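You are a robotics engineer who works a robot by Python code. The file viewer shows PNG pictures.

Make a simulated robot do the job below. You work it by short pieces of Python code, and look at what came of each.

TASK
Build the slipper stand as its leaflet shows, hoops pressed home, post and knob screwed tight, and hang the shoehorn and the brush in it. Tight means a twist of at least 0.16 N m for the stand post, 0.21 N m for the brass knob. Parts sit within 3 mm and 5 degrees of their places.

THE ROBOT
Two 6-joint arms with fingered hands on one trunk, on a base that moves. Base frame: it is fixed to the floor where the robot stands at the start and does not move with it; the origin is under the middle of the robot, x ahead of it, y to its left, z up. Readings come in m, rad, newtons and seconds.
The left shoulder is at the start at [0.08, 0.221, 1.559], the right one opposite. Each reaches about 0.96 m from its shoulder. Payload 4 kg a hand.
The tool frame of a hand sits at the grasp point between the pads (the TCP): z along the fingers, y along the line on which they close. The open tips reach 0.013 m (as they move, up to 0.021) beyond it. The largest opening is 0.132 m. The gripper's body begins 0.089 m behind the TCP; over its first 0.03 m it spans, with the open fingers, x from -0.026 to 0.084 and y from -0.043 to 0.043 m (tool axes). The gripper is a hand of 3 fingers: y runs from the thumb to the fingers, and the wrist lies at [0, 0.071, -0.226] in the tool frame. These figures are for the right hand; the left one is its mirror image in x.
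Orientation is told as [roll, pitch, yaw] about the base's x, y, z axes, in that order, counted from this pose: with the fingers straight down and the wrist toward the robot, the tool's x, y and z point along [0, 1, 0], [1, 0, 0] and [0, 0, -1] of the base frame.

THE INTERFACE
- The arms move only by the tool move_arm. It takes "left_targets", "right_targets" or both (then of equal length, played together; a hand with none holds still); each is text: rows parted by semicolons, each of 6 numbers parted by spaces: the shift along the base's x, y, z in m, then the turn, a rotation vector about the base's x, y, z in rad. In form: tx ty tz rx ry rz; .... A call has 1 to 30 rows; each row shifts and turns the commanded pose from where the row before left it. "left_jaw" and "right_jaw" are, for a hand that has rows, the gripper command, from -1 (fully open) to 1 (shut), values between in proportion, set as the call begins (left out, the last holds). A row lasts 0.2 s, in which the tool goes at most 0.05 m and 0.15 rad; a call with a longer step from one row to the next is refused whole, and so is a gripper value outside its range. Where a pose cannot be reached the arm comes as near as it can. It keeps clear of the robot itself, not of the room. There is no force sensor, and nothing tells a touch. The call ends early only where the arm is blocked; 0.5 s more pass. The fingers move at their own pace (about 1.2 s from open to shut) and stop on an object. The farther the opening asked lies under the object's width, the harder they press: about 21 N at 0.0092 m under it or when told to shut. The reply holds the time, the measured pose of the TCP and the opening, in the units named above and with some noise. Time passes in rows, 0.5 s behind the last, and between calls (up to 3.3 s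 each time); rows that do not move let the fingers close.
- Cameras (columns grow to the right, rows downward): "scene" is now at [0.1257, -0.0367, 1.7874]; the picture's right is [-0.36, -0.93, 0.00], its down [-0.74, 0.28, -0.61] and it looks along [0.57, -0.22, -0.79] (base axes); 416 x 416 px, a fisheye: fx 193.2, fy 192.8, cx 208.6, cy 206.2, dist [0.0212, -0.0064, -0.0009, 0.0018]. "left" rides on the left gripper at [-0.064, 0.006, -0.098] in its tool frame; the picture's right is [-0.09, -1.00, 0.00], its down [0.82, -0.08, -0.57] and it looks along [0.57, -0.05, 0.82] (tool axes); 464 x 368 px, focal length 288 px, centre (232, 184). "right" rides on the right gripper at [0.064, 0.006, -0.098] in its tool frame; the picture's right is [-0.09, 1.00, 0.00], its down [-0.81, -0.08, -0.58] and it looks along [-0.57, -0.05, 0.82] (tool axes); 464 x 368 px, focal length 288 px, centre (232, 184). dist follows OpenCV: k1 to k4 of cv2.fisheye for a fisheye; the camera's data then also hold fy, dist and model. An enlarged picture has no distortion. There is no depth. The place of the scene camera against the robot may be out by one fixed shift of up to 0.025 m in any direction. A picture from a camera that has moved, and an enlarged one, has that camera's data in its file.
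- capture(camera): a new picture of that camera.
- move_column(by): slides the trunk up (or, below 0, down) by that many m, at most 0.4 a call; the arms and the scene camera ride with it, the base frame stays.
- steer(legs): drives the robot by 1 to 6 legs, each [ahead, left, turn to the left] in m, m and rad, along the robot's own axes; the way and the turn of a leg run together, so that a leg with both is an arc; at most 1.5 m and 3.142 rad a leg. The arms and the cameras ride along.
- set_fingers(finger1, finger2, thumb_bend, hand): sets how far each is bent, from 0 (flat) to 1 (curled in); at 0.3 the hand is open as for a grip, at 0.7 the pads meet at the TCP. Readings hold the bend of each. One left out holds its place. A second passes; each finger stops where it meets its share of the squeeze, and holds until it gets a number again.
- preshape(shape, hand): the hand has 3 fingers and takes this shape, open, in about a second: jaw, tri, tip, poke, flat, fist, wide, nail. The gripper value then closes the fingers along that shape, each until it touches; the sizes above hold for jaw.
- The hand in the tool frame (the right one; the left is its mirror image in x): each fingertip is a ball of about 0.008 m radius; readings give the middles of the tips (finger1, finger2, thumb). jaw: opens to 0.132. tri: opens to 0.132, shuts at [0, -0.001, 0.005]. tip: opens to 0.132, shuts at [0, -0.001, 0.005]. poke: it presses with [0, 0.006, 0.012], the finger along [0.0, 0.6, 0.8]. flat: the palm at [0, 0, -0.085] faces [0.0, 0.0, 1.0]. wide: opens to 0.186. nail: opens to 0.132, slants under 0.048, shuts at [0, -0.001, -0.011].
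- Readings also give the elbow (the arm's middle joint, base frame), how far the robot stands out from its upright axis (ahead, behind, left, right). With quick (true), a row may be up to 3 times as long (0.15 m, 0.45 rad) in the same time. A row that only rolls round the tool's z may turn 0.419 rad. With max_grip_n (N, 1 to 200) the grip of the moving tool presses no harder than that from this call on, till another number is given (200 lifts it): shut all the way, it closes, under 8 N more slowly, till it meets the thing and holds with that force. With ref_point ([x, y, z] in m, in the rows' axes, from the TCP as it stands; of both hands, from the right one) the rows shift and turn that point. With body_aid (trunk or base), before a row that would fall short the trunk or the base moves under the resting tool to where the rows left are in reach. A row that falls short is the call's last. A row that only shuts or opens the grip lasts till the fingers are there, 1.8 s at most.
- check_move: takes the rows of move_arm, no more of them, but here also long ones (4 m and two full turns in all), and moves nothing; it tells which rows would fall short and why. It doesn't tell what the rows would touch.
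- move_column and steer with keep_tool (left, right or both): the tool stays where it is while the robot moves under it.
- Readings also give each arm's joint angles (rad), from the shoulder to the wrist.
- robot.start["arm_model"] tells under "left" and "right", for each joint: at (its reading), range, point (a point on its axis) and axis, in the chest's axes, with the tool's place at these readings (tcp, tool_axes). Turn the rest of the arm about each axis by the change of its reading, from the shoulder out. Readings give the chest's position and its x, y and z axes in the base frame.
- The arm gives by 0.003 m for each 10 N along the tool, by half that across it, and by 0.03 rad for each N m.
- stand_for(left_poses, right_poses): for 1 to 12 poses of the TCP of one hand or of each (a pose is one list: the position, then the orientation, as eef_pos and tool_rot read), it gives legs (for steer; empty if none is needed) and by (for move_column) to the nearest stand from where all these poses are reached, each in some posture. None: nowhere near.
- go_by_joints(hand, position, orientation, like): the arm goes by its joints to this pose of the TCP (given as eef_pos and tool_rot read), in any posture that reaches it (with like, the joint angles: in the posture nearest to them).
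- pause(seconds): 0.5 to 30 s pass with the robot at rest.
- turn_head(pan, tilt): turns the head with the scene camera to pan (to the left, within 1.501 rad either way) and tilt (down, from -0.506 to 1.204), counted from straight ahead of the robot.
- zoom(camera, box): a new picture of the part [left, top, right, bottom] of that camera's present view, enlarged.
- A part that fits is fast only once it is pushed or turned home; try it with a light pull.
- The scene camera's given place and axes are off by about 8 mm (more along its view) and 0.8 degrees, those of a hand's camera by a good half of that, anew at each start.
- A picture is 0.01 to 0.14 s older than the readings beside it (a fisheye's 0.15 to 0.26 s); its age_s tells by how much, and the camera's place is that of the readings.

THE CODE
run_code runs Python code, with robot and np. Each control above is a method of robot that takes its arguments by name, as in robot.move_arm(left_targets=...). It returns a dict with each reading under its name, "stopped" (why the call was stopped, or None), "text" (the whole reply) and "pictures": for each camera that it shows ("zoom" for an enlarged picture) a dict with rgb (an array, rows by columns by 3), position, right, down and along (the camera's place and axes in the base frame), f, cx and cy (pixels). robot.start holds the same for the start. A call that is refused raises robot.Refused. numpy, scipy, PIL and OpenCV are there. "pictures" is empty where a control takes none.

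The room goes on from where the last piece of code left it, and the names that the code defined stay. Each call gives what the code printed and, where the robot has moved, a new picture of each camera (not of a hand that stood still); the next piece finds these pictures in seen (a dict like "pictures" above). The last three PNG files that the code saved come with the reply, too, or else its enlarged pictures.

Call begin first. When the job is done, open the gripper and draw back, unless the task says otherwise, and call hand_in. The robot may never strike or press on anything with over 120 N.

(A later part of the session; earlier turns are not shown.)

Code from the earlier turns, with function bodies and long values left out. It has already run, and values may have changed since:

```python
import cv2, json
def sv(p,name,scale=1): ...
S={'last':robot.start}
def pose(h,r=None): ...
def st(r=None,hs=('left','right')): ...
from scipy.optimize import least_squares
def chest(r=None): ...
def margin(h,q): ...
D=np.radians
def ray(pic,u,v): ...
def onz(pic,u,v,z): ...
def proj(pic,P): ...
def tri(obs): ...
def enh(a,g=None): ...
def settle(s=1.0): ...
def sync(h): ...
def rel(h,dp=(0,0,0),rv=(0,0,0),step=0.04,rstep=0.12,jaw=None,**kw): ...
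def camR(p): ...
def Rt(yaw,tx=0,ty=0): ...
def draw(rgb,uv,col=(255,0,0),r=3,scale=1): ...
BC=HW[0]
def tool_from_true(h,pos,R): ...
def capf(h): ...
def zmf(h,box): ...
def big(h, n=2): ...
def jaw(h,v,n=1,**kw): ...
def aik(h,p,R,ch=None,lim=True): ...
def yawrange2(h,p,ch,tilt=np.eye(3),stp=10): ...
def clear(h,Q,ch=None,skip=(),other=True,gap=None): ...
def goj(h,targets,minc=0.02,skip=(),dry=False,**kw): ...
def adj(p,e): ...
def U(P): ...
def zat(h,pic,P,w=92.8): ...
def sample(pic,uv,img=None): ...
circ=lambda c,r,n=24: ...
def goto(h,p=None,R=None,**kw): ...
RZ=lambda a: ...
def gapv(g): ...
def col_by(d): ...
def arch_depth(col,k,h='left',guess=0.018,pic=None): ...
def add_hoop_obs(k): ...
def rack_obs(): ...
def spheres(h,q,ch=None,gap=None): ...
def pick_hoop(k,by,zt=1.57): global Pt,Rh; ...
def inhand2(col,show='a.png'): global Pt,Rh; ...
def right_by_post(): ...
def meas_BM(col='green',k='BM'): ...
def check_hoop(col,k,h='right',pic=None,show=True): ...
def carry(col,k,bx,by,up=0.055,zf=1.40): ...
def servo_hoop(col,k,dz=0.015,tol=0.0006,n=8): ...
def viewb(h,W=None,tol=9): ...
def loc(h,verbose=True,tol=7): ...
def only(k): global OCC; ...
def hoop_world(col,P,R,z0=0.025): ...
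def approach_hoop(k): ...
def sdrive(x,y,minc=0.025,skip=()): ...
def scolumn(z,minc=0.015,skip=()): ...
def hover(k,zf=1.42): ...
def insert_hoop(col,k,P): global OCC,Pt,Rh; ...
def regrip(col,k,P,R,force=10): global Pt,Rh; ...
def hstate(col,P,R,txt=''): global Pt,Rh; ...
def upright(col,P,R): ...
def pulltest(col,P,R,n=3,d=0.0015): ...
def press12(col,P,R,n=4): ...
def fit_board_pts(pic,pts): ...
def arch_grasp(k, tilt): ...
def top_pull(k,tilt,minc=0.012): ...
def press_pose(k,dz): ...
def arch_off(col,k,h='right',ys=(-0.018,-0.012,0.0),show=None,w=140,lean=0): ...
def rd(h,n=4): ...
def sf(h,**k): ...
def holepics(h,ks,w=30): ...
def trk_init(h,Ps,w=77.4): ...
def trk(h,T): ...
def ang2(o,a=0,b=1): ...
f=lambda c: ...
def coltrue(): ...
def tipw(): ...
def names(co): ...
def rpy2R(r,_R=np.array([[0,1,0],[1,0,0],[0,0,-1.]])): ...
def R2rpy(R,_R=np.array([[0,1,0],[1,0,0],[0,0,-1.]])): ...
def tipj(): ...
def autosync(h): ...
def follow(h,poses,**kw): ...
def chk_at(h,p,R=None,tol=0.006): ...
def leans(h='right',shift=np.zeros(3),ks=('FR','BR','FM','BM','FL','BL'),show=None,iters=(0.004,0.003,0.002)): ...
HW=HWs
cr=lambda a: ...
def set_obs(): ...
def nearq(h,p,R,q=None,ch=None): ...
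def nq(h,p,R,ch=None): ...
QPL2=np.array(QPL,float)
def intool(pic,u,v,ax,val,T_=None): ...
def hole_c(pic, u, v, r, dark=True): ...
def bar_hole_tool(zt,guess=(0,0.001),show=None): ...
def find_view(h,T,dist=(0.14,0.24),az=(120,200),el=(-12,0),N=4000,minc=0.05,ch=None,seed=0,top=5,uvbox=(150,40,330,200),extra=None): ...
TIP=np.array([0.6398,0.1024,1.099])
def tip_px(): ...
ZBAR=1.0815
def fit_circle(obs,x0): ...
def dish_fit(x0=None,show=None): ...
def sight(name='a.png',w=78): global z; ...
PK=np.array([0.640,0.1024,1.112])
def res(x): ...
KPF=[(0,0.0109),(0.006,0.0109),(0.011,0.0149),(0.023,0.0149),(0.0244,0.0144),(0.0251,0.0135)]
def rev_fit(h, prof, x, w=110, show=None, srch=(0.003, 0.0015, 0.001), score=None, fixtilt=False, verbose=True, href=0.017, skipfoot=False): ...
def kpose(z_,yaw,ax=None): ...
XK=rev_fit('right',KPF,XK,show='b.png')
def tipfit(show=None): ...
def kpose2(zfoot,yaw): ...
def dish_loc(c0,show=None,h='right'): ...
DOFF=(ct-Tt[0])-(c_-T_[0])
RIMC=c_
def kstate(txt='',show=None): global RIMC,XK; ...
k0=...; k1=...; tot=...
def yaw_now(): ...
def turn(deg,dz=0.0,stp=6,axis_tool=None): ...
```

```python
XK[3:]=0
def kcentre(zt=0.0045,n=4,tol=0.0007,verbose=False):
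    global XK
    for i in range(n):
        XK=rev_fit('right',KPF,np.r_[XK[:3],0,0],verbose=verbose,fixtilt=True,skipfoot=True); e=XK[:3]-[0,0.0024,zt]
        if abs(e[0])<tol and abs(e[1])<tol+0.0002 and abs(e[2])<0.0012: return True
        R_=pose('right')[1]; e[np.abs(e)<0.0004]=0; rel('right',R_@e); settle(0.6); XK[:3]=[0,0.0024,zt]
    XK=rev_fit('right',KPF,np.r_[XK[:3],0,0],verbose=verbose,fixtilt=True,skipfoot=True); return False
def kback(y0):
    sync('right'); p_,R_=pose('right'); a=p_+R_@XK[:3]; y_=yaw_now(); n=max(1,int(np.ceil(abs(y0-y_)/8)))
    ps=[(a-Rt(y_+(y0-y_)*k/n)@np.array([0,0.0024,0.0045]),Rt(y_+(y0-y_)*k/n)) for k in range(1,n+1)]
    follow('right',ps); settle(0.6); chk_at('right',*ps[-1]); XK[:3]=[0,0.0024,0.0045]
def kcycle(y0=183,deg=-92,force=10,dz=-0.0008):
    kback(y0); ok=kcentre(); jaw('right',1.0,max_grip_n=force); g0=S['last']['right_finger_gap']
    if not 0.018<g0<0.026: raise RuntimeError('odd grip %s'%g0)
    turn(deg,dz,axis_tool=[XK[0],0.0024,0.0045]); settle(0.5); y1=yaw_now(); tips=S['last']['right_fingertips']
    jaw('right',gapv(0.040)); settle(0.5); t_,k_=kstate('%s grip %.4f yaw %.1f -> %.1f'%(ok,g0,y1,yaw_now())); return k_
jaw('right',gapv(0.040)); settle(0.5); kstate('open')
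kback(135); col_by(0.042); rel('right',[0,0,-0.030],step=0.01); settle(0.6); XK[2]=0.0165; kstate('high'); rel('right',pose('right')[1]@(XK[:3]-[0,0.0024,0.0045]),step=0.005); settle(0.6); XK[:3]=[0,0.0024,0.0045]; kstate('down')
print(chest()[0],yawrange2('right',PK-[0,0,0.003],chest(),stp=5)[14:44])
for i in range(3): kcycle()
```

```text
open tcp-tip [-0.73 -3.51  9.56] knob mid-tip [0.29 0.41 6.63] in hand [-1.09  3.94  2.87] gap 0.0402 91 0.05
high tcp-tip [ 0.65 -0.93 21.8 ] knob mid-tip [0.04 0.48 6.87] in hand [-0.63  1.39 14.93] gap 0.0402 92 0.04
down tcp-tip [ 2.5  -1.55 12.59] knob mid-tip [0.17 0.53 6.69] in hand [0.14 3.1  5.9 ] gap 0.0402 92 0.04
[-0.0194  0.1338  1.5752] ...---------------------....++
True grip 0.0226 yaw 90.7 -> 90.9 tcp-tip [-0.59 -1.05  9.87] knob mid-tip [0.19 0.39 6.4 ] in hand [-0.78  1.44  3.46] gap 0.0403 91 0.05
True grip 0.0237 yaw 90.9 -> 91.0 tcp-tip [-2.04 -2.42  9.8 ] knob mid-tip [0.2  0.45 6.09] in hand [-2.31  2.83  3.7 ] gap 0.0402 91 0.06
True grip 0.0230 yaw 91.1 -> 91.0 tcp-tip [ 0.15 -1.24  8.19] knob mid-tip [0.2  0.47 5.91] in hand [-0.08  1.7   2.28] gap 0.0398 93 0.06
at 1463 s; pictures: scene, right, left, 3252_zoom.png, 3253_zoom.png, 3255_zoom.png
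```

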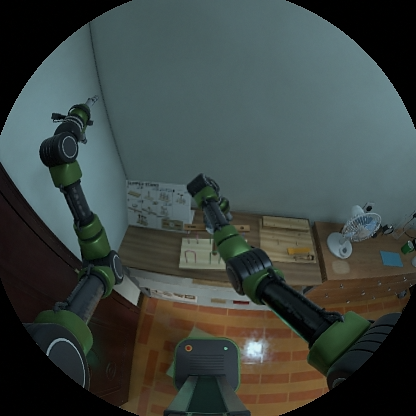

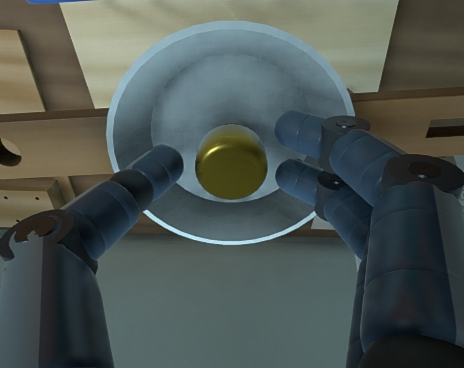

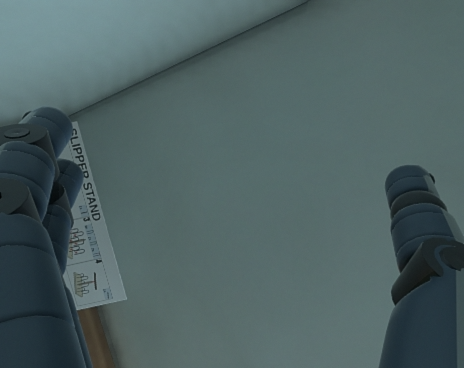

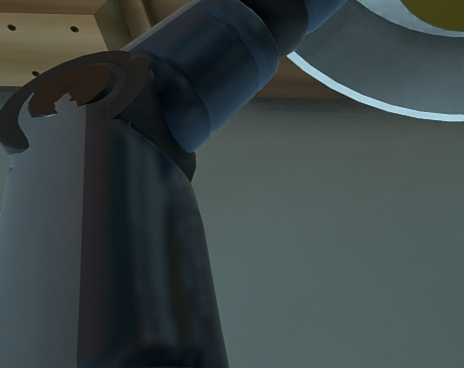

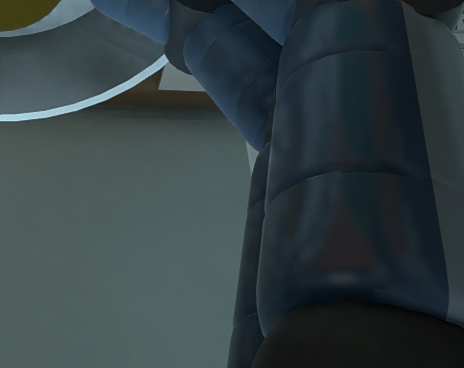

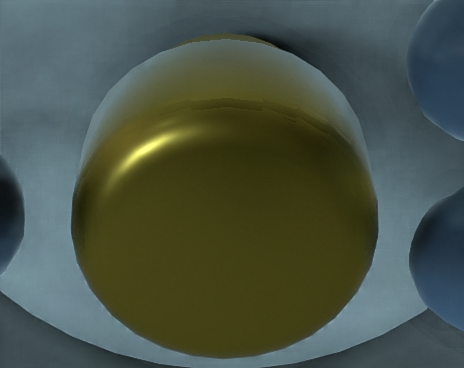

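```python
SBOX=[155,200,225,270]
def scz(): return zmf('scene',SBOX)
z=scz(); SLOTW=np.array([BC[0]+0.002,BC[1]+0.1185,ZBAR]); u_,v_=proj(z,SLOTW); print(u_,v_); sv(draw(enh(z['rgb']),[(u_,v_)]),'a.png',1.5)
u_,v_=int(u_),int(v_); STP=z['rgb'][v_-35:v_+35,max(0,u_-55):u_+45].astype(np.float32)
def bar_px():
    m=cv2.matchTemplate(scz()['rgb'].astype(np.float32),STP,cv2.TM_CCOEFF_NORMED); j,i=np.unravel_index(m.argmax(),m.shape); return int(i),int(j),round(float(m.max()),2)
b0=bar_px(); print(b0)
for i in range(6):
    k_=kcycle(); b1=bar_px(); print('   bar',b1)
    if abs(b1[1]-b0[1])>5 or k_[2]<0.0038: break
sv(enh(scz()['rgb']),'b.png',1.5)
```

```text
219.79301804207384 134.32906070308402
(164, 99, 1.0)
True grip 0.0224 yaw 90.8 -> 90.9 tcp-tip [-1.31 -2.3   8.77] knob mid-tip [0.19 0.43 5.49] in hand [-1.53  2.73  3.27] gap 0.0397 91 0.05
   bar (164, 99, 1.0)
True grip 0.0204 yaw 91.0 -> 91.0 tcp-tip [ 0.15 -2.    8.96] knob mid-tip [0.19 0.38 5.14] in hand [-0.09  2.36  3.84] gap 0.0394 92 0.05
   bar (164, 99, 1.0)
True grip 0.0221 yaw 91.0 -> 91.2 tcp-tip [ 0.87 -1.1   7.84] knob mid-tip [0.17 0.42 4.88] in hand [0.66 1.56 2.95] gap 0.0404 92 0.05
   bar (164, 99, 1.0)
True grip 0.0221 yaw 90.7 -> 90.7 tcp-tip [-1.36 -1.94  8.51] knob mid-tip [0.21 0.41 4.53] in hand [-1.58  2.32  3.99] gap 0.0393 91 0.04
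   bar (164, 99, 1.0)
True grip 0.0218 yaw 90.9 -> 91.2 tcp-tip [-3.39 -2.45  6.66] knob mid-tip [0.16 0.39 4.29] in hand [-3.62  2.77  2.35] gap 0.0406 91 0.05
   bar (164, 99, 1.0)
True grip 0.0234 yaw 90.9 -> 91.0 tcp-tip [-0.92 -0.98  6.13] knob mid-tip [0.21 0.45 3.95] in hand [-1.15  1.4   2.19] gap 0.0399 93 0.04
   bar (164, 99, 1.0)
at 1538 s; pictures: scene, a.png, b.png
```

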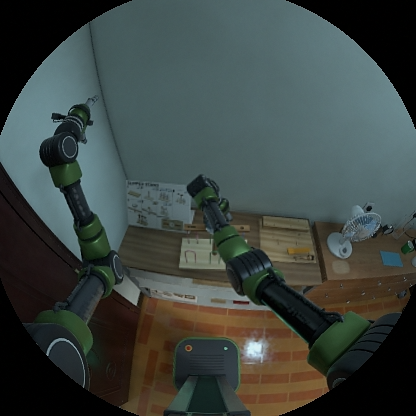

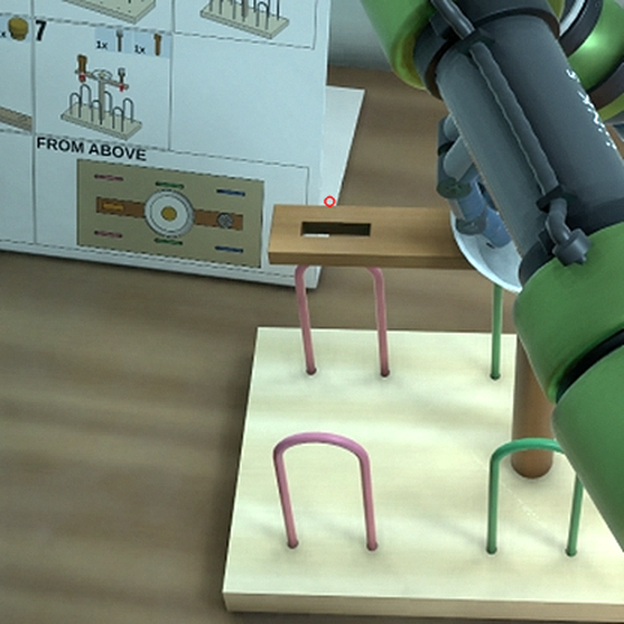

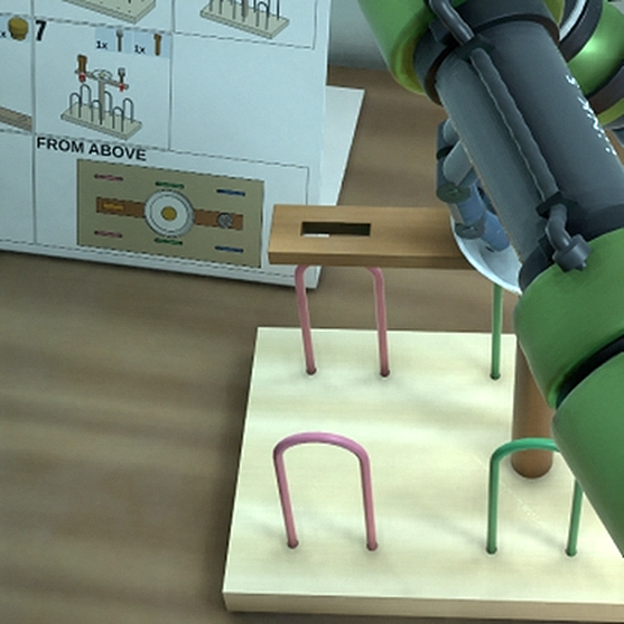

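```python
def kcycle2(y0=183,sub=4,deg=-92,force=10):
    kback(y0); ok=kcentre(); jaw('right',1.0,max_grip_n=force); g0=S['last']['right_finger_gap']; moved=False
    if not 0.018<g0<0.026: raise RuntimeError('odd grip %s'%g0)
    log=[]
    for j in range(sub):
        ya=yaw_now(); XK[:]=rev_fit('right',KPF,XK,verbose=False,fixtilt=True,skipfoot=True); turn(max(deg/sub,90.5-ya),-0.0001,axis_tool=[XK[0],0.0024,0.0045]); b1=bar_px(); T_=np.array(S['last']['right_fingertips'])
        log.append((round(yaw_now(),1),b1,round(1000*(T_[0,1]-T_[1,1]),1),round(1000*T_[2,0],1)))
        if abs(b1[1]-b0[1])>2 or b1[2]<0.9: moved=True; break
    settle(0.5); y1=yaw_now(); jaw('right',gapv(0.040)); settle(0.5); t_,k_=kstate('%s grip %.4f yaw %.1f -> %.1f'%(ok,g0,y1,yaw_now())); print('    ',log); return k_,moved
kprev=k_
for i in range(5):
    k_,mv=kcycle2()
    if mv or kprev[2]-k_[2]<0.00017: break
    kprev=k_
sv(enh(scz()['rgb']),'b.png',1.5)
```

```text
True grip 0.0229 yaw 91.0 -> 91.0 tcp-tip [-0.2  -1.05  7.67] knob mid-tip [0.17 0.42 3.6 ] in hand [-0.4   1.45  4.07] gap 0.0404 92 0.05
     [(np.float64(160.1), (164, 99, 0.99), np.float64(0.4), np.float64(0.2)), (np.float64(137.1), (164, 99, 0.99), np.float64(0.4), np.float64(0.2)), (np.float64(114.0), (164, 99, 0.99), np.float64(0.4), np.float64(0.2)), (np.float64(91.0), (164, 99, 0.99), np.float64(0.4), np.float64(0.2))]
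True grip 0.0228 yaw 90.9 -> 91.0 tcp-tip [-0.85 -1.85  8.16] knob mid-tip [0.16 0.43 3.31] in hand [-1.06  2.29  4.84] gap 0.0394 91 0.05
     [(np.float64(160.0), (164, 99, 0.99), np.float64(1.4), np.float64(-0.1)), (np.float64(137.1), (164, 99, 0.99), np.float64(1.4), np.float64(-0.1)), (np.float64(114.0), (164, 99, 0.99), np.float64(1.4), np.float64(-0.1)), (np.float64(91.0), (164, 99, 0.98), np.float64(1.4), np.float64(-0.1))]
True grip 0.0243 yaw 91.2 -> 91.3 tcp-tip [-0.4  -1.53  7.57] knob mid-tip [0.18 0.43 2.95] in hand [-0.6   1.95  4.62] gap 0.04 93 0.05
     [(np.float64(160.1), (164, 99, 0.99), np.float64(2.8), np.float64(-0.5)), (np.float64(137.1), (164, 99, 0.99), np.float64(2.2), np.float64(-0.5)), (np.float64(114.0), (164, 100, 0.98), np.float64(1.6), np.float64(0.1)), (np.float64(91.3), (164, 100, 0.99), np.float64(1.6), np.float64(0.1))]
True grip 0.0233 yaw 90.5 -> 90.6 tcp-tip [-1.71 -3.5   6.4 ] knob mid-tip [0.22 0.42 2.62] in hand [-1.99  3.9   3.78] gap 0.0409 91 0.04
     [(np.float64(159.6), (164, 99, 0.99), np.float64(1.0), np.float64(-0.3)), (np.float64(136.9), (164, 99, 0.99), np.float64(1.0), np.float64(-0.3)), (np.float64(113.8), (164, 100, 0.98), np.float64(1.0), np.float64(-0.3)), (np.float64(90.6), (164, 100, 0.98), np.float64(1.0), np.float64(0.5))]
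True grip 0.0233 yaw 91.0 -> 91.0 tcp-tip [-1.54 -1.71  6.67] knob mid-tip [0.25 0.42 2.34] in hand [-1.84  2.09  4.33] gap 0.0394 92 0.04
     [(np.float64(160.1), (164, 99, 0.99), np.float64(1.1), np.float64(0.1)), (np.float64(137.2), (164, 99, 0.98), np.float64(1.1), np.float64(0.1)), (np.float64(114.2), (164, 100, 0.98), np.float64(1.1), np.float64(0.1)), (np.float64(91.0), (164, 100, 0.98), np.float64(1.1), np.float64(0.1))]
at 1612 s; pictures: scene, b.png
```

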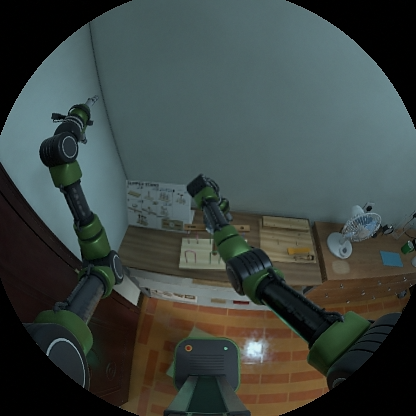

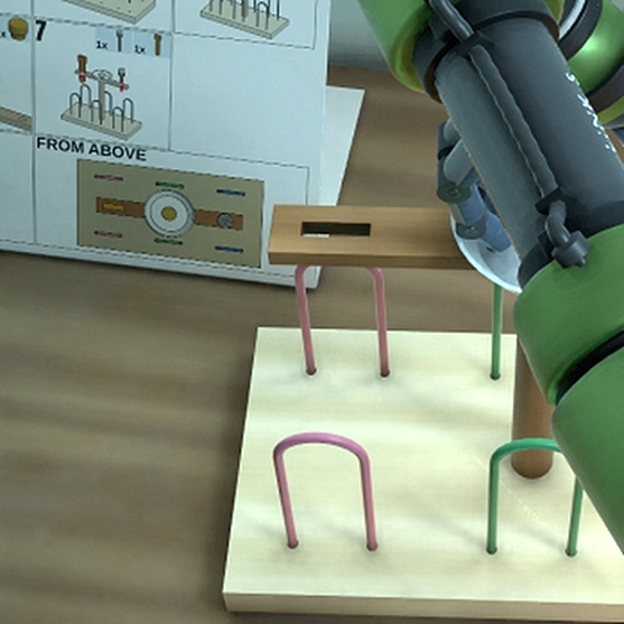

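```python
kprev=k_
for i in range(4):
    k_,mv=kcycle2()
    if mv or kprev[2]-k_[2]<0.00017: break
    kprev=k_
sv(enh(scz()['rgb']),'b.png',1.5); sv(enh(big('right',2)['rgb']),'a.png',1)
```

```text
True grip 0.0234 yaw 91.1 -> 91.1 tcp-tip [-2.43 -2.44  7.5 ] knob mid-tip [0.06 0.44 2.24] in hand [-2.53  2.83  5.27] gap 0.0404 92 0.05
     [(np.float64(159.9), (164, 99, 0.99), np.float64(-0.3), np.float64(-0.2)), (np.float64(136.9), (164, 100, 0.98), np.float64(-0.3), np.float64(-0.2)), (np.float64(114.0), (164, 99, 1.0), np.float64(-0.3), np.float64(-0.2)), (np.float64(91.2), (164, 99, 0.98), np.float64(-0.3), np.float64(-0.2))]
at 1625 s; pictures: scene, b.png, a.png
```

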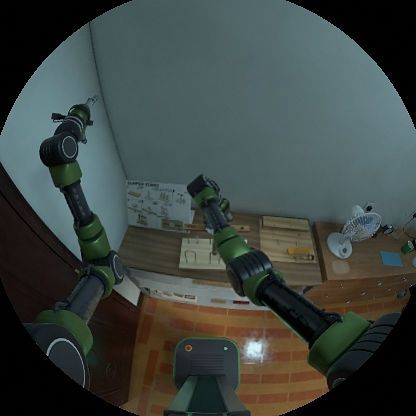

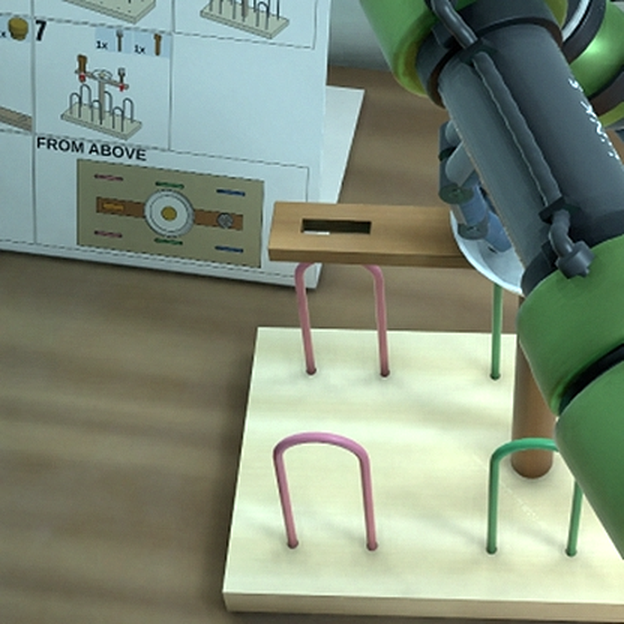

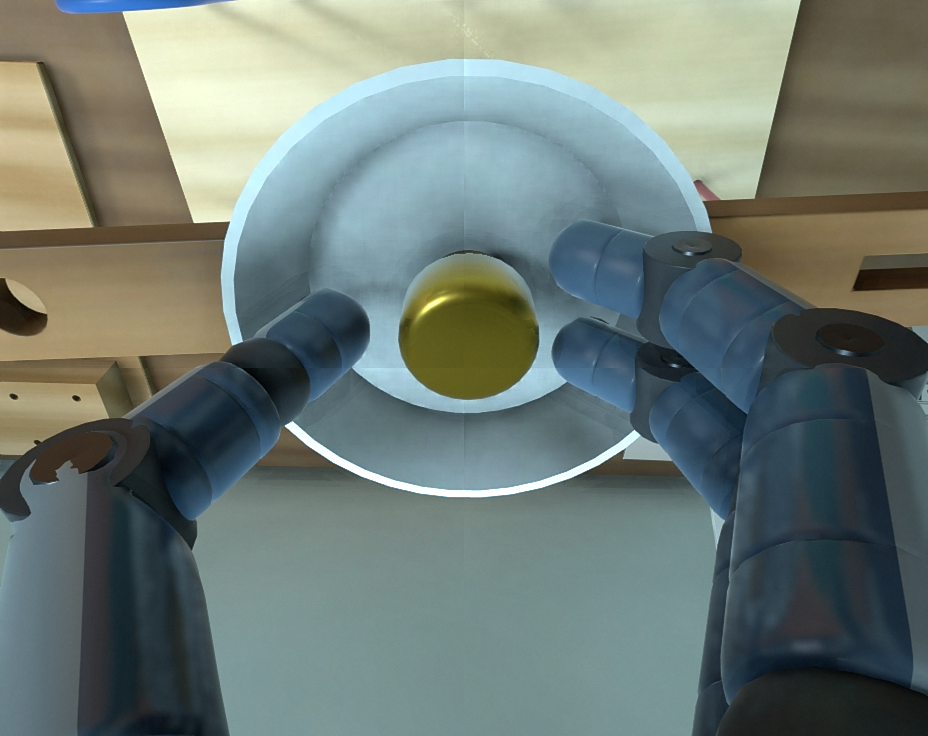

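```python
ZREF=z; g_=ZREF['rgb'].astype(np.float32)
TPB=g_[143:163,195:255]; TPS=g_[110:170,50:175]; TPF=g_[340:380,180:265]
def mt(g,t):
    m=cv2.matchTemplate(g,t,cv2.TM_CCOEFF_NORMED); j,i=np.unravel_index(m.argmax(),m.shape)
    return np.array([i+0.5*(m[j,i-1]-m[j,i+1])/(m[j,i-1]-2*m[j,i]+m[j,i+1]),j+0.5*(m[j-1,i]-m[j+1,i])/(m[j-1,i]-2*m[j,i]+m[j+1,i])]),m.max()
def bar_turn():
    g=scz()['rgb'].astype(np.float32); (a,ca),(b,cb),(c,cc)=[mt(g,t) for t in (TPB,TPS,TPF)]
    d=(a-[195,143])-(b-[50,110]); e=(c-[180,340])-(b-[50,110])
    return round(float(d[1]*0.49),2),np.round(d,1).tolist(),np.round(e,1).tolist(),round(float(min(ca,cb,cc)),2)
print(bar_turn())
sv(np.hstack([enh(g_[130:190,170:300].astype(np.uint8)),enh(scz()['rgb'][130:190,170:300])]),'a.png',5)
p=big('right',2)
for uv in ((3,232),(222,222),(712,203),(925,191),(3,247),(925,207)): print(uv,np.round(onz(p,*uv,ZBAR-0.0112),4),np.round(onz(p,*uv,ZBAR),4))
```

```text
(-0.79, [0.2, -1.6], [-0.0, 0.0], 0.97)
(3, 232) [ 0.6245 -0.0161  1.0703] [ 0.6208 -0.0065  1.0815]
(222, 222) [0.6258 0.0408 1.0703] [0.6219 0.0459 1.0815]
(712, 203) [0.6294 0.1643 1.0703] [0.6252 0.1596 1.0815]
(925, 191) [0.63   0.2163 1.0703] [0.6258 0.2075 1.0815]
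(3, 247) [ 0.6285 -0.0183  1.0703] [ 0.6244 -0.0084  1.0815]
(925, 207) [0.6341 0.2178 1.0703] [0.6296 0.2089 1.0815]
at 1625 s; pictures: a.png
```

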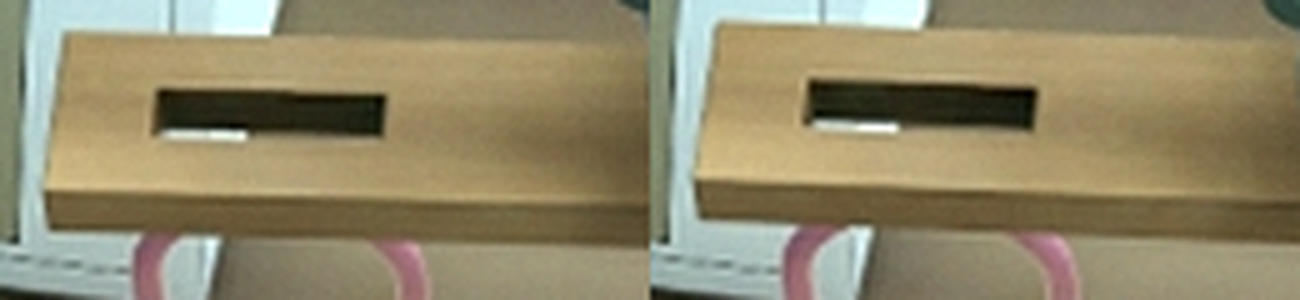

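```python
def scene_depth(pic,u,v):
    o,d=ray(pic,u,v); best=None
    def hit(z_): return o+d*(z_-o[2])/d[2] if d[2]<-1e-3 else None
    P=hit(ZBAR)
    if P is not None and abs(P[0]-BC[0])<0.022 and 0.06<abs(P[1]-BC[1])<0.156: return P
    P=hit(1.1045)
    if P is not None and np.hypot(P[0]-BC[0],P[1]-BC[1])<0.06: return None
    P=hit(0.831)
    if P is not None and abs(P[0]-BC[0])<0.11 and abs(P[1]-BC[1])<0.21: return None
    P=hit(0.803)
    if P is not None:
        Uq=U(P)
        if 0.48<Uq[0]<0.97 and -0.5<Uq[1]<0.3: return P
        if Uq[0]<0.44:
            Pb=hit(0.3); return Pb if abs(Pb[0])<0.36 and abs(Pb[1]-0.13)<0.3 else hit(0.0)
    return None
def cam_motion(A,B,show=None):
    ga,gb=[cv2.GaussianBlur(cv2.cvtColor(x['rgb'],cv2.COLOR_RGB2GRAY).astype(np.float32),(0,0),1.0) for x in (A,B)]
    nz=lambda g:np.clip(128+400*(g-cv2.GaussianBlur(g,(0,0),12))/(cv2.GaussianBlur(g,(0,0),12)+10),0,255).astype(np.uint8)
    ga,gb=nz(ga),nz(gb); m=np.full(ga.shape,255,np.uint8)
    for x in (464,928): m[:,x-14:x+14]=0
    for y in (368,736): m[y-14:y+14]=0
    a=A['rgb'].astype(int); blue=((a[...,2]-a[...,0])>0.22*a.sum(2)/3+3).astype(np.uint8); m[cv2.dilate(blue,np.ones((41,41),np.uint8))>0]=0
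    pts=cv2.goodFeaturesToTrack(ga,300,0.03,14,mask=m,blockSize=7); p2,ok,er=cv2.calcOpticalFlowPyrLK(ga,gb,pts,None,winSize=(21,21),maxLevel=3)
    Ps=[];Q=[]
    for p1_,p2_,o_ in zip(pts[:,0],p2[:,0],ok[:,0]):
        P=scene_depth(A,p1_[0]+0.5,p1_[1]+0.5)
        if o_ and P is not None: Ps.append(P); Q.append(p2_+0.5)
    Ps=np.array(Ps); Q=np.array(Q); s=least_squares(lambda e:(proj(adj(A,e),Ps)-Q).ravel()/0.3,np.zeros(6),x_scale=1e-3,loss='soft_l1'); s=least_squares(lambda e:(proj(adj(A,e),Ps)-Q).ravel()/0.3,s.x,x_scale=1e-3,loss='cauchy')
    inl=np.abs(s.fun.reshape(-1,2)).max(1)<3; sd=np.sqrt(np.diag(np.linalg.pinv(s.jac.T@s.jac)))
    if show: sv(draw(draw(enh(B['rgb']),Q[inl],(0,255,0),3),Q[~inl],r=3),show,0.7)
    return s.x,sd,int(inl.sum()),len(Ps)
def ktwist(y0=150,steps=(-8,-8),force=200,show=None):
    kback(y0); ok=kcentre(); jaw('right',1.0,max_grip_n=force); settle(0.5); g0=S['last']['right_finger_gap']; ax=[XK[0],0.0024,0.0045]; log=[]
    for d in steps:
        turn(d,0,stp=3,axis_tool=ax); bt=bar_turn(); log.append((round(float(yaw_now()),1),bt[0]))
        if bt[0]<-1.35: break
    settle(0.5); ra=S['last']; A_=big('right',3); sf('right',finger1=0.58,finger2=0.58,thumb_bend=0.58); settle(0.5); B_=big('right',3); rb=S['last']
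    e,sd,n,m=cam_motion(A_,B_,show); print('grip',g0,log,'spring mrad',np.round(e[3:]*1000,1),'+-%.1f'%(sd[5]*1000),'mm',np.round(e[:3]*1000,1),n,m,'=> %.2f N m'%(-e[5]/0.03),'read',ra['right_tool_rot'][2],rb['right_tool_rot'][2],ra['right_fingertips'])
    jaw('right',gapv(0.040)); kstate(''); print('   bar',bar_turn())
ktwist(150,show='a.png')
```

```text
grip 0.0226 [(142.2, -1.72)] spring mrad [162.5 139.1 -88.7] +-3.4 mm [  28.2 -144.1 -301.4] 1 10 => 2.96 N m read 2.479 2.481 [[0.0125, 0.0184, 0.0051], [-0.0123, 0.0166, 0.0051], [0.0003, -0.0185, 0.0031]]
 tcp-tip [ 1.9  -0.28  6.12] knob mid-tip [0.11 0.58 2.07] in hand [0.4  1.92 4.06] gap 0.0405 92 0.04
   bar (-2.33, [0.7, -4.7], [-0.0, 0.0], 0.96)
at 1637 s; pictures: scene, right, a.png
```

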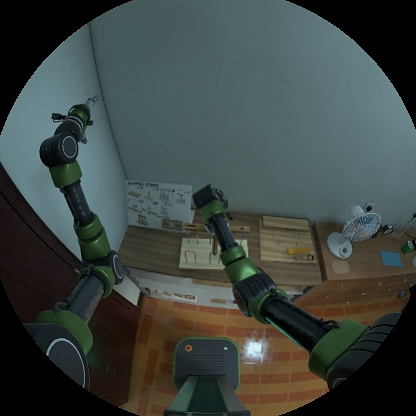

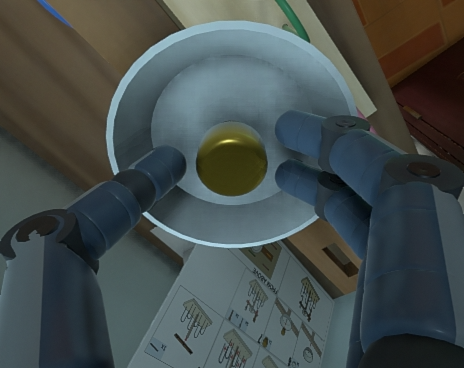

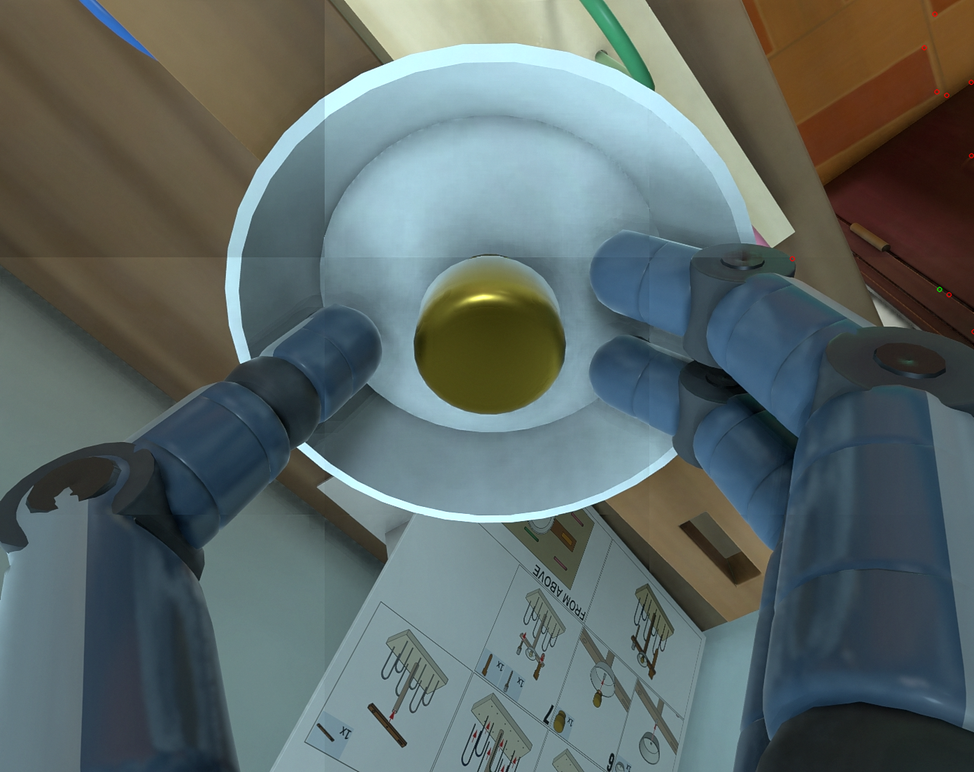

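```python
def barpt(y_,x_=0.0,yawb=-0.52,z_=None): return np.array([TIP[0],TIP[1],ZBAR-0.0056 if z_ is None else z_])+RZ(D(yawb))@np.array([x_,y_,0])
THB=np.array([0,-0.038,0.004]); qr=[nq('right',*kpose(1.105,y_)) for y_ in (183,160,140,120)]
def armclear(ql,qr_):
    P,r=spheres('left',ql,None,0.06); Po,ro=spheres('right',qr_,None,0.04); return round(float((np.linalg.norm(P[:,None]-Po[None],axis=2)-r[:,None]-ro[None]).min()),3)
for tilt in (-35,-50,-65):
    for yz in (0,15,30):
        R_=RZ(D(yz))@Rt(180,tilt,0); p_=barpt(0.138,0.024)-R_@THB
        for q in aik('left',p_,R_):
            if q[5]<0: print(tilt,yz,np.round(q,2),round(margin('left',q),2),clear('left',[q],skip=('bar',),other=False,gap=0.06),[armclear(q,x) for x in qr])
```

```text
-35 15 [-0.04  0.25  0.    1.55  0.29 -0.96 -2.68] 0.33 {'dish': 0.047, 'hoopFL': 0.086, 'post': 0.091, 'hoopBL': 0.097} [0.083, 0.072, 0.066, 0.066]
-35 30 [-0.13  0.21  0.    1.62 -0.05 -0.93 -2.26] 0.75 {'dish': 0.03, 'post': 0.071, 'hoopFL': 0.086, 'hoopBL': 0.097} [0.065, 0.054, 0.049, 0.048]
-50 15 [ 0.05  0.22  0.    1.49  0.65 -0.82 -2.82] 0.18 {'dish': 0.049, 'hoopFL': 0.083, 'post': 0.093, 'hoopBL': 0.097} [0.085, 0.073, 0.067, 0.066]
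-50 30 [-0.05  0.13  0.    1.6   0.24 -0.69 -2.34] 0.66 {'dish': 0.031, 'post': 0.073, 'hoopFL': 0.084, 'hoopBL': 0.097} [0.066, 0.056, 0.049, 0.048]
-65 0 [ 0.18  0.38  0.    1.11  1.23 -1.01  2.96] 0.04 {'dish': 0.071, 'hoopFL': 0.082, 'hoopBL': 0.098, 'leaf': 0.103} [0.107, 0.094, 0.087, 0.086]
-65 30 [ 0.02  0.09  0.    1.5   0.72 -0.47 -2.64] 0.36 {'dish': 0.033, 'post': 0.076, 'hoopFL': 0.083, 'hoopBL': 0.098} [0.068, 0.058, 0.05, 0.05]
at 1637 s; pictures: none, as the robot has not moved
```

```python
jaw('left',gapv(0.06)); RL=RZ(D(15))@Rt(180,-35,0); pL=barpt(0.138,0.024+0.015)-RL@THB
qA=QPL2.copy(); qA[6]=-2.68; qA[0]=0.2
qB=nq('left',pL+[0,0.04,0.10],RL); qC=nq('left',pL+[0,0,0.03],RL); print(qB,qC)
if goj('left',[qA,qB,qC],minc=0.01):
    settle(0.7); chk_at('left',pL+[0,0,0.03],RL,0.008); goto('left',pL+[0,0,0.02],RL,step=0.01); settle(0.7); st()
    VL=big('left',2); sv(draw(enh(VL['rgb']),proj(VL,np.array([barpt(0.152,x_,-2.7,ZBAR) for x_ in (-0.016,0.016)]+[barpt(y_,x_,-2.7,ZBAR) for x_ in (-0.0047,0.0047) for y_ in (0.0985,0.1365)]))),'a.png',1)
```

```text
[ 0.0408  0.3611  0.      1.6978  0.3148 -1.2202 -2.6751] [-0.0409  0.3078  0.      1.5644  0.2744 -1.0196 -2.655 ]
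left 65 rows {'bar': 0.012, 'dish': 0.047, 'arm': 0.053, 'lwall': 0.079} [-0.04  0.31  1.56  0.27 -1.02 -2.65]
left [0.6441, 0.2311, 1.1012] [0.607, 0.001, -2.883] gap 0.0598 q [-0.038, 0.297, 0.0, 1.557, 0.283, -1.002, -2.67]
right [0.6423, 0.1025, 1.1046] [0.005, -0.004, 2.481] gap 0.0411 q [-0.41, 0.578, 0.0, 1.251, -0.606, -1.475, -2.115]
t 1656.1 stopped None base [-0.0254, 0.1336, 0.006] chest [-0.0191, 0.1327, 1.5749]
at 1656 s; pictures: scene, left, a.png
```

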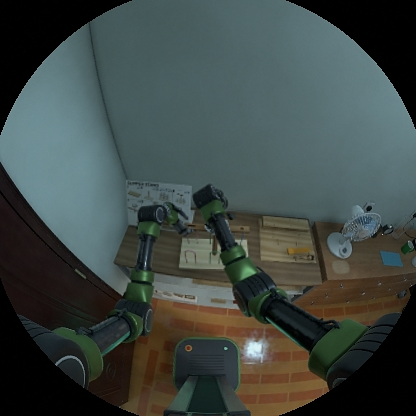

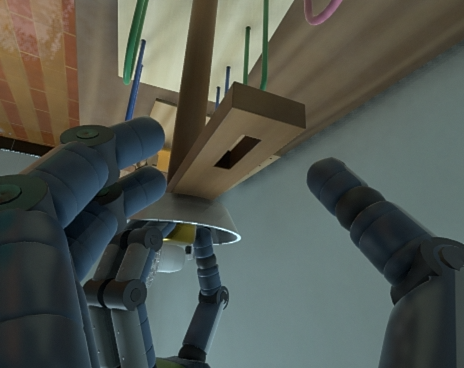

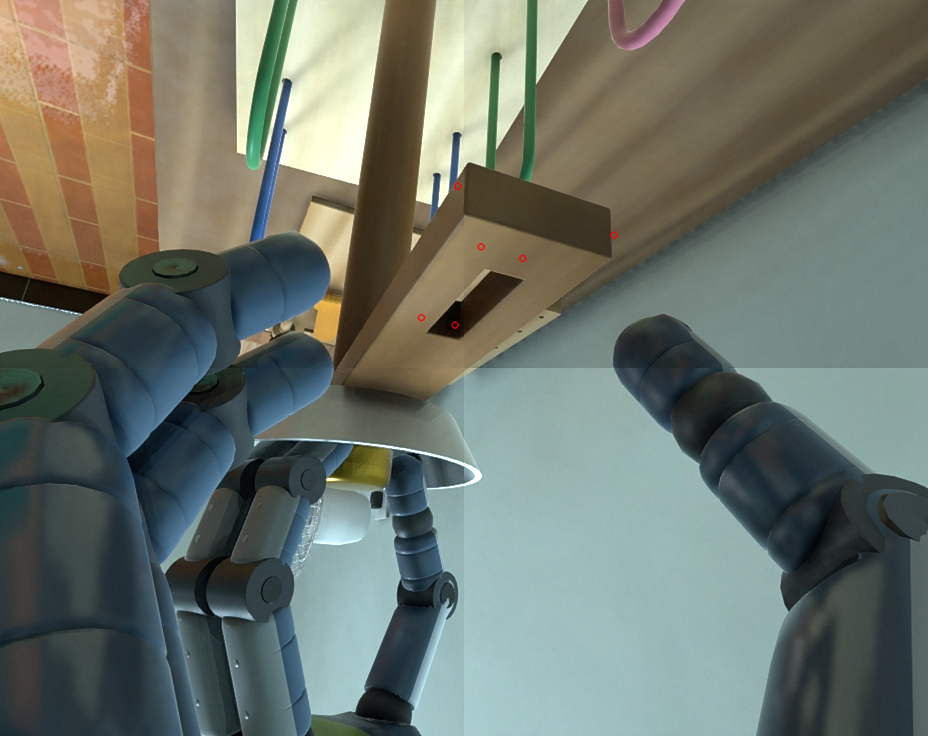

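```python
VL=big('left',3); VR=big('right',3)
pts=np.r_[circ(np.array([TIP[0]-0.0007,TIP[1]+0.0005,1.1041]),0.0524,40),circ(np.array([TIP[0],TIP[1],1.0703]),0.0134,16),HW[[1,2,7,8,9,10]]]
sv(draw(enh(VL['rgb']),proj(VL,pts),r=1.5)[0:800,300:1000],'a.png',1.4)
sv(enh(VR['rgb'])[650:950,850:1150],'b.png',3)
```

```text
at 1656 s; pictures: a.png, b.png
```

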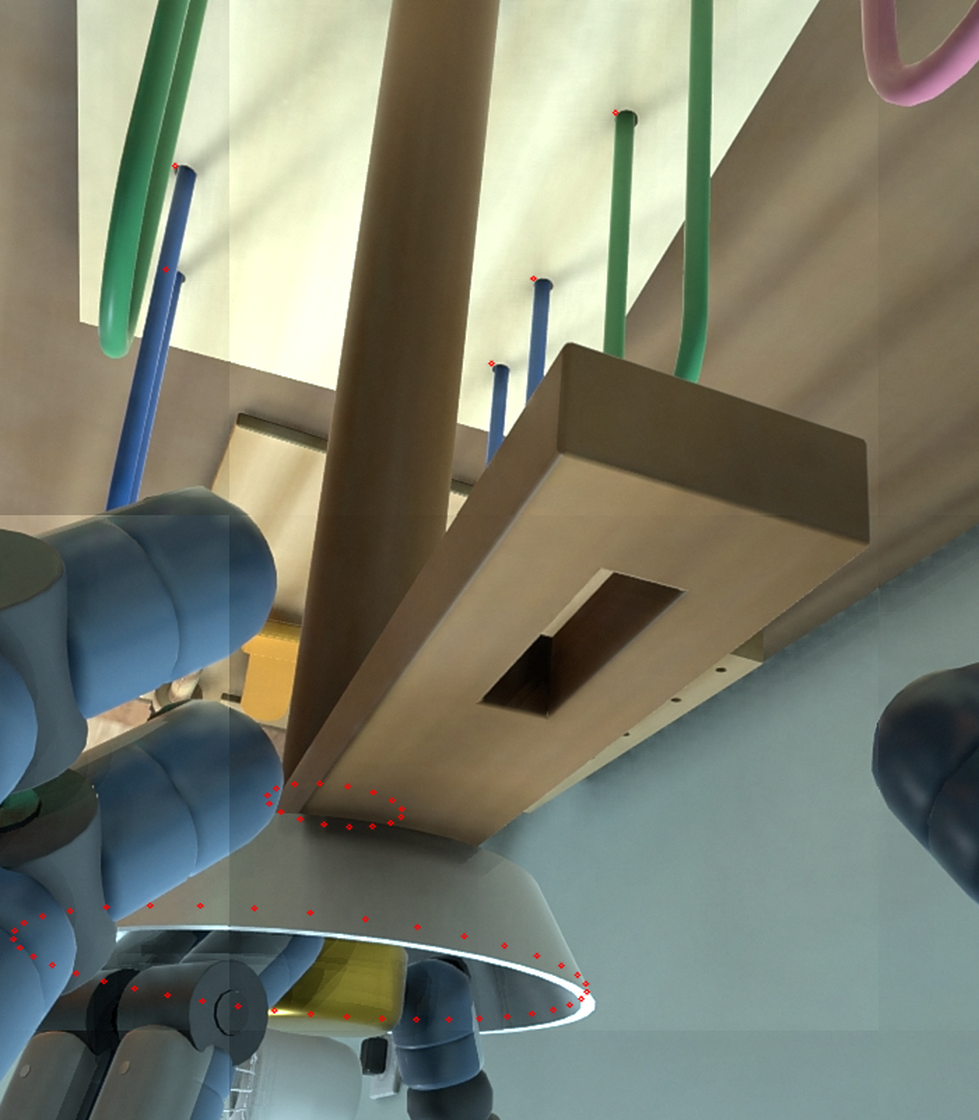

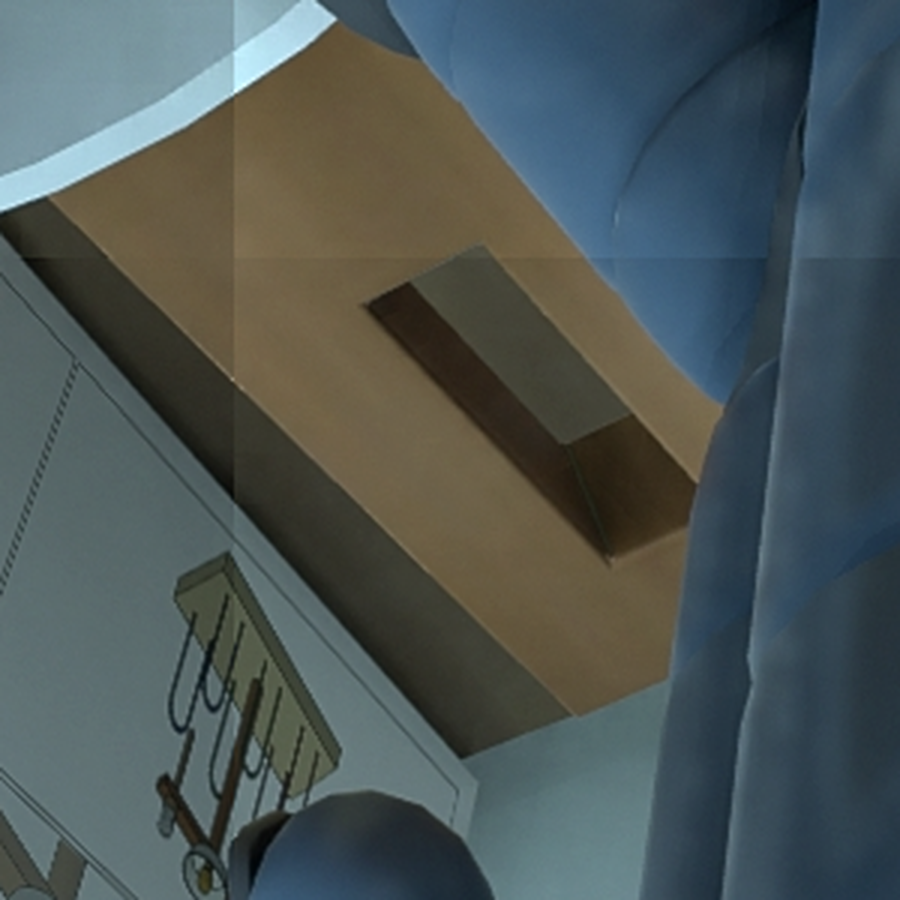

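```python
cvL=lambda u,v:(300+u/1.4,v/1.4); cvR=lambda u,v:(850+u/3,650+v/3)
hl={2:cvL(186,172),8:cvL(543,285),7:cvL(500,370),9:cvL(626,119)}
print({j:np.round(HW[j],3) for j in (1,2,7,8,9)})
rimpx=[cvL(*x) for x in ((130,929),(230,927),(330,934),(430,948),(530,971),(585,993),(594,1005),(570,1021),(510,1031))]
c_,T_,n_,e_=dish_loc(RIMC); RC=c_; print(RC)
Cc=circ(RC,0.0524,1440)
def res(e):
    q=adj(VL,e); P=proj(q,Cc); out=[np.linalg.norm(P-uv,axis=1).min() for uv in rimpx]
    return np.r_[out,(proj(q,HW[list(hl)]+[0.0009,0.0008,0])-np.array(list(hl.values()))).ravel()/2,e[:3]/0.004,e[3:]/0.004]
s=least_squares(res,[0,0,-0.002,0,0,0],x_scale=1e-3,diff_step=None,jac='3-point'); EL=s.x; print(np.round(EL*1000,1),np.round(s.fun,1)); VLc=adj(VL,EL)
for nm,a_1,a_2 in (('far+x',(686,590),(612,565)),('near+x',(547,716),(363,303)),('near-x',(477,704),(483,245)),('end+x',(868,544),(578,716))):
    P,e=tri([(VLc,*cvL(*a_1)),(VR,*cvR(*a_2))]); print(nm,np.round(P,4),e,np.round(RZ(D(0.52))@(P-[TIP[0],TIP[1],ZBAR])*1000,1))
```

```text
{1: array([ 0.576, -0.048,  0.831]), 2: array([0.576, 0.002, 0.831]), 7: array([ 0.7  , -0.049,  0.831]), 8: array([0.7  , 0.001, 0.831]), 9: array([0.701, 0.076, 0.831])}
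[0.6407 0.1027 1.1051]
[ 0.   2.6 -2.  -3.4  3.7 -3.1] [ 1.6  0.3  0.8  0.4  0.4  0.   0.4  0.8  0.3 -0.5  0.2 -0.5 -0.1 -0.2 -0.5 -0.7  0.6  0.   0.6 -0.5 -0.8  0.9 -0.8]
far+x [0.6531 0.238  1.0832] [0.0004, 0.0004] [ 12.  135.7   1.7]
near+x [0.6514 0.2    1.0829] [0.0002, 0.0002] [10.7 97.7  1.4]
near-x [0.6419 0.2004 1.0832] [0.0002, 0.0002] [ 1.2 98.   1.7]
end+x [0.6646 0.253  1.0833] [0.0007, 0.0007] [ 23.4 150.8   1.8]
at 1656 s; pictures: 3705_zoom.png, 3706_zoom.png, 3707_zoom.png
```

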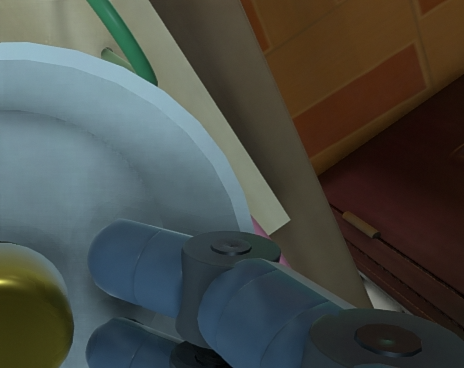

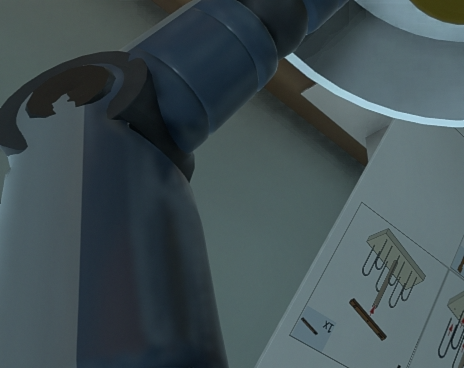

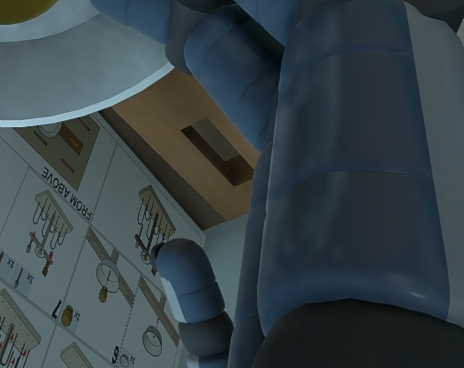

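```python
TLc=tool_from_true('left',VLc['position'],camR(VLc)); th=TLc[0]+TLc[1]@np.array(S['last']['left_fingertips'][2]); tgt=barpt(0.138,0.0231+0.008+0.004,z_=1.0776); print(np.round(th,4),np.round(tgt,4))
# gauge of the bar's direction from the left camera: slot against the post, and from the head camera
def bar_yaw_R(show=None):
    # slot corners in the right camera, against the dish's centre
    c_,T_,n_,e_=dish_loc(RIMC); tip=c_+DOFF; zb=c_[2]-0.0219; p=capf('right'); best=None
    z=zat('right',p,tip*[1,1,0]+[0.003,0.118,zb],120); g=cv2.GaussianBlur(z['rgb'].astype(np.float32),(0,0),1.0); Tz=tool_from_true('right',z['position'],camR(z)); tip=tip+Tz[0]-T_[0]; zb+=Tz[0][2]-T_[0][2]
    ys=np.linspace(0.101,0.128,10)
    for a in np.arange(-7,3,0.05):
        Rb=RZ(D(a)); sc=0
        for x_ in (-0.0047,0.0047):
            A_=sample(z,proj(z,tip*[1,1,0]+[0,0,zb]+np.c_[np.full(10,x_-0.0005),ys,0*ys]@Rb.T),g); B_=sample(z,proj(z,tip*[1,1,0]+[0,0,zb]+np.c_[np.full(10,x_+0.0005),ys,0*ys]@Rb.T),g)
            sc+=np.clip(np.sign(x_)*(B_-A_)[:,0],-30,30).mean()
        if best is None or sc>best[0]: best=(sc,a)
    if show: sv(draw(enh(z['rgb']),proj(z,tip*[1,1,0]+[0,0,zb]+np.array([[x_,y_,0] for x_ in(-0.0047,0.0047) for y_ in np.linspace(0.098,0.136,8)])@RZ(D(best[1])).T),r=1),show,1.5)
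    return round(float(best[1]),2),round(float(best[0]),1)
print('bar yaw',bar_yaw_R('a.png'))
rel('left',tgt-th,step=0.006); settle(0.7); print(bar_yaw_R(),pose('left')[0]); sv(enh(big('left',2)['rgb']),'b.png',1)
```

```text
[0.682  0.2408 1.0968] [0.6762 0.2401 1.0776]
bar yaw (-3.35, 59.7)
(-3.4, 60.0) [0.6387 0.23   1.0835]
at 1658 s; pictures: scene, left, a.png, b.png
```

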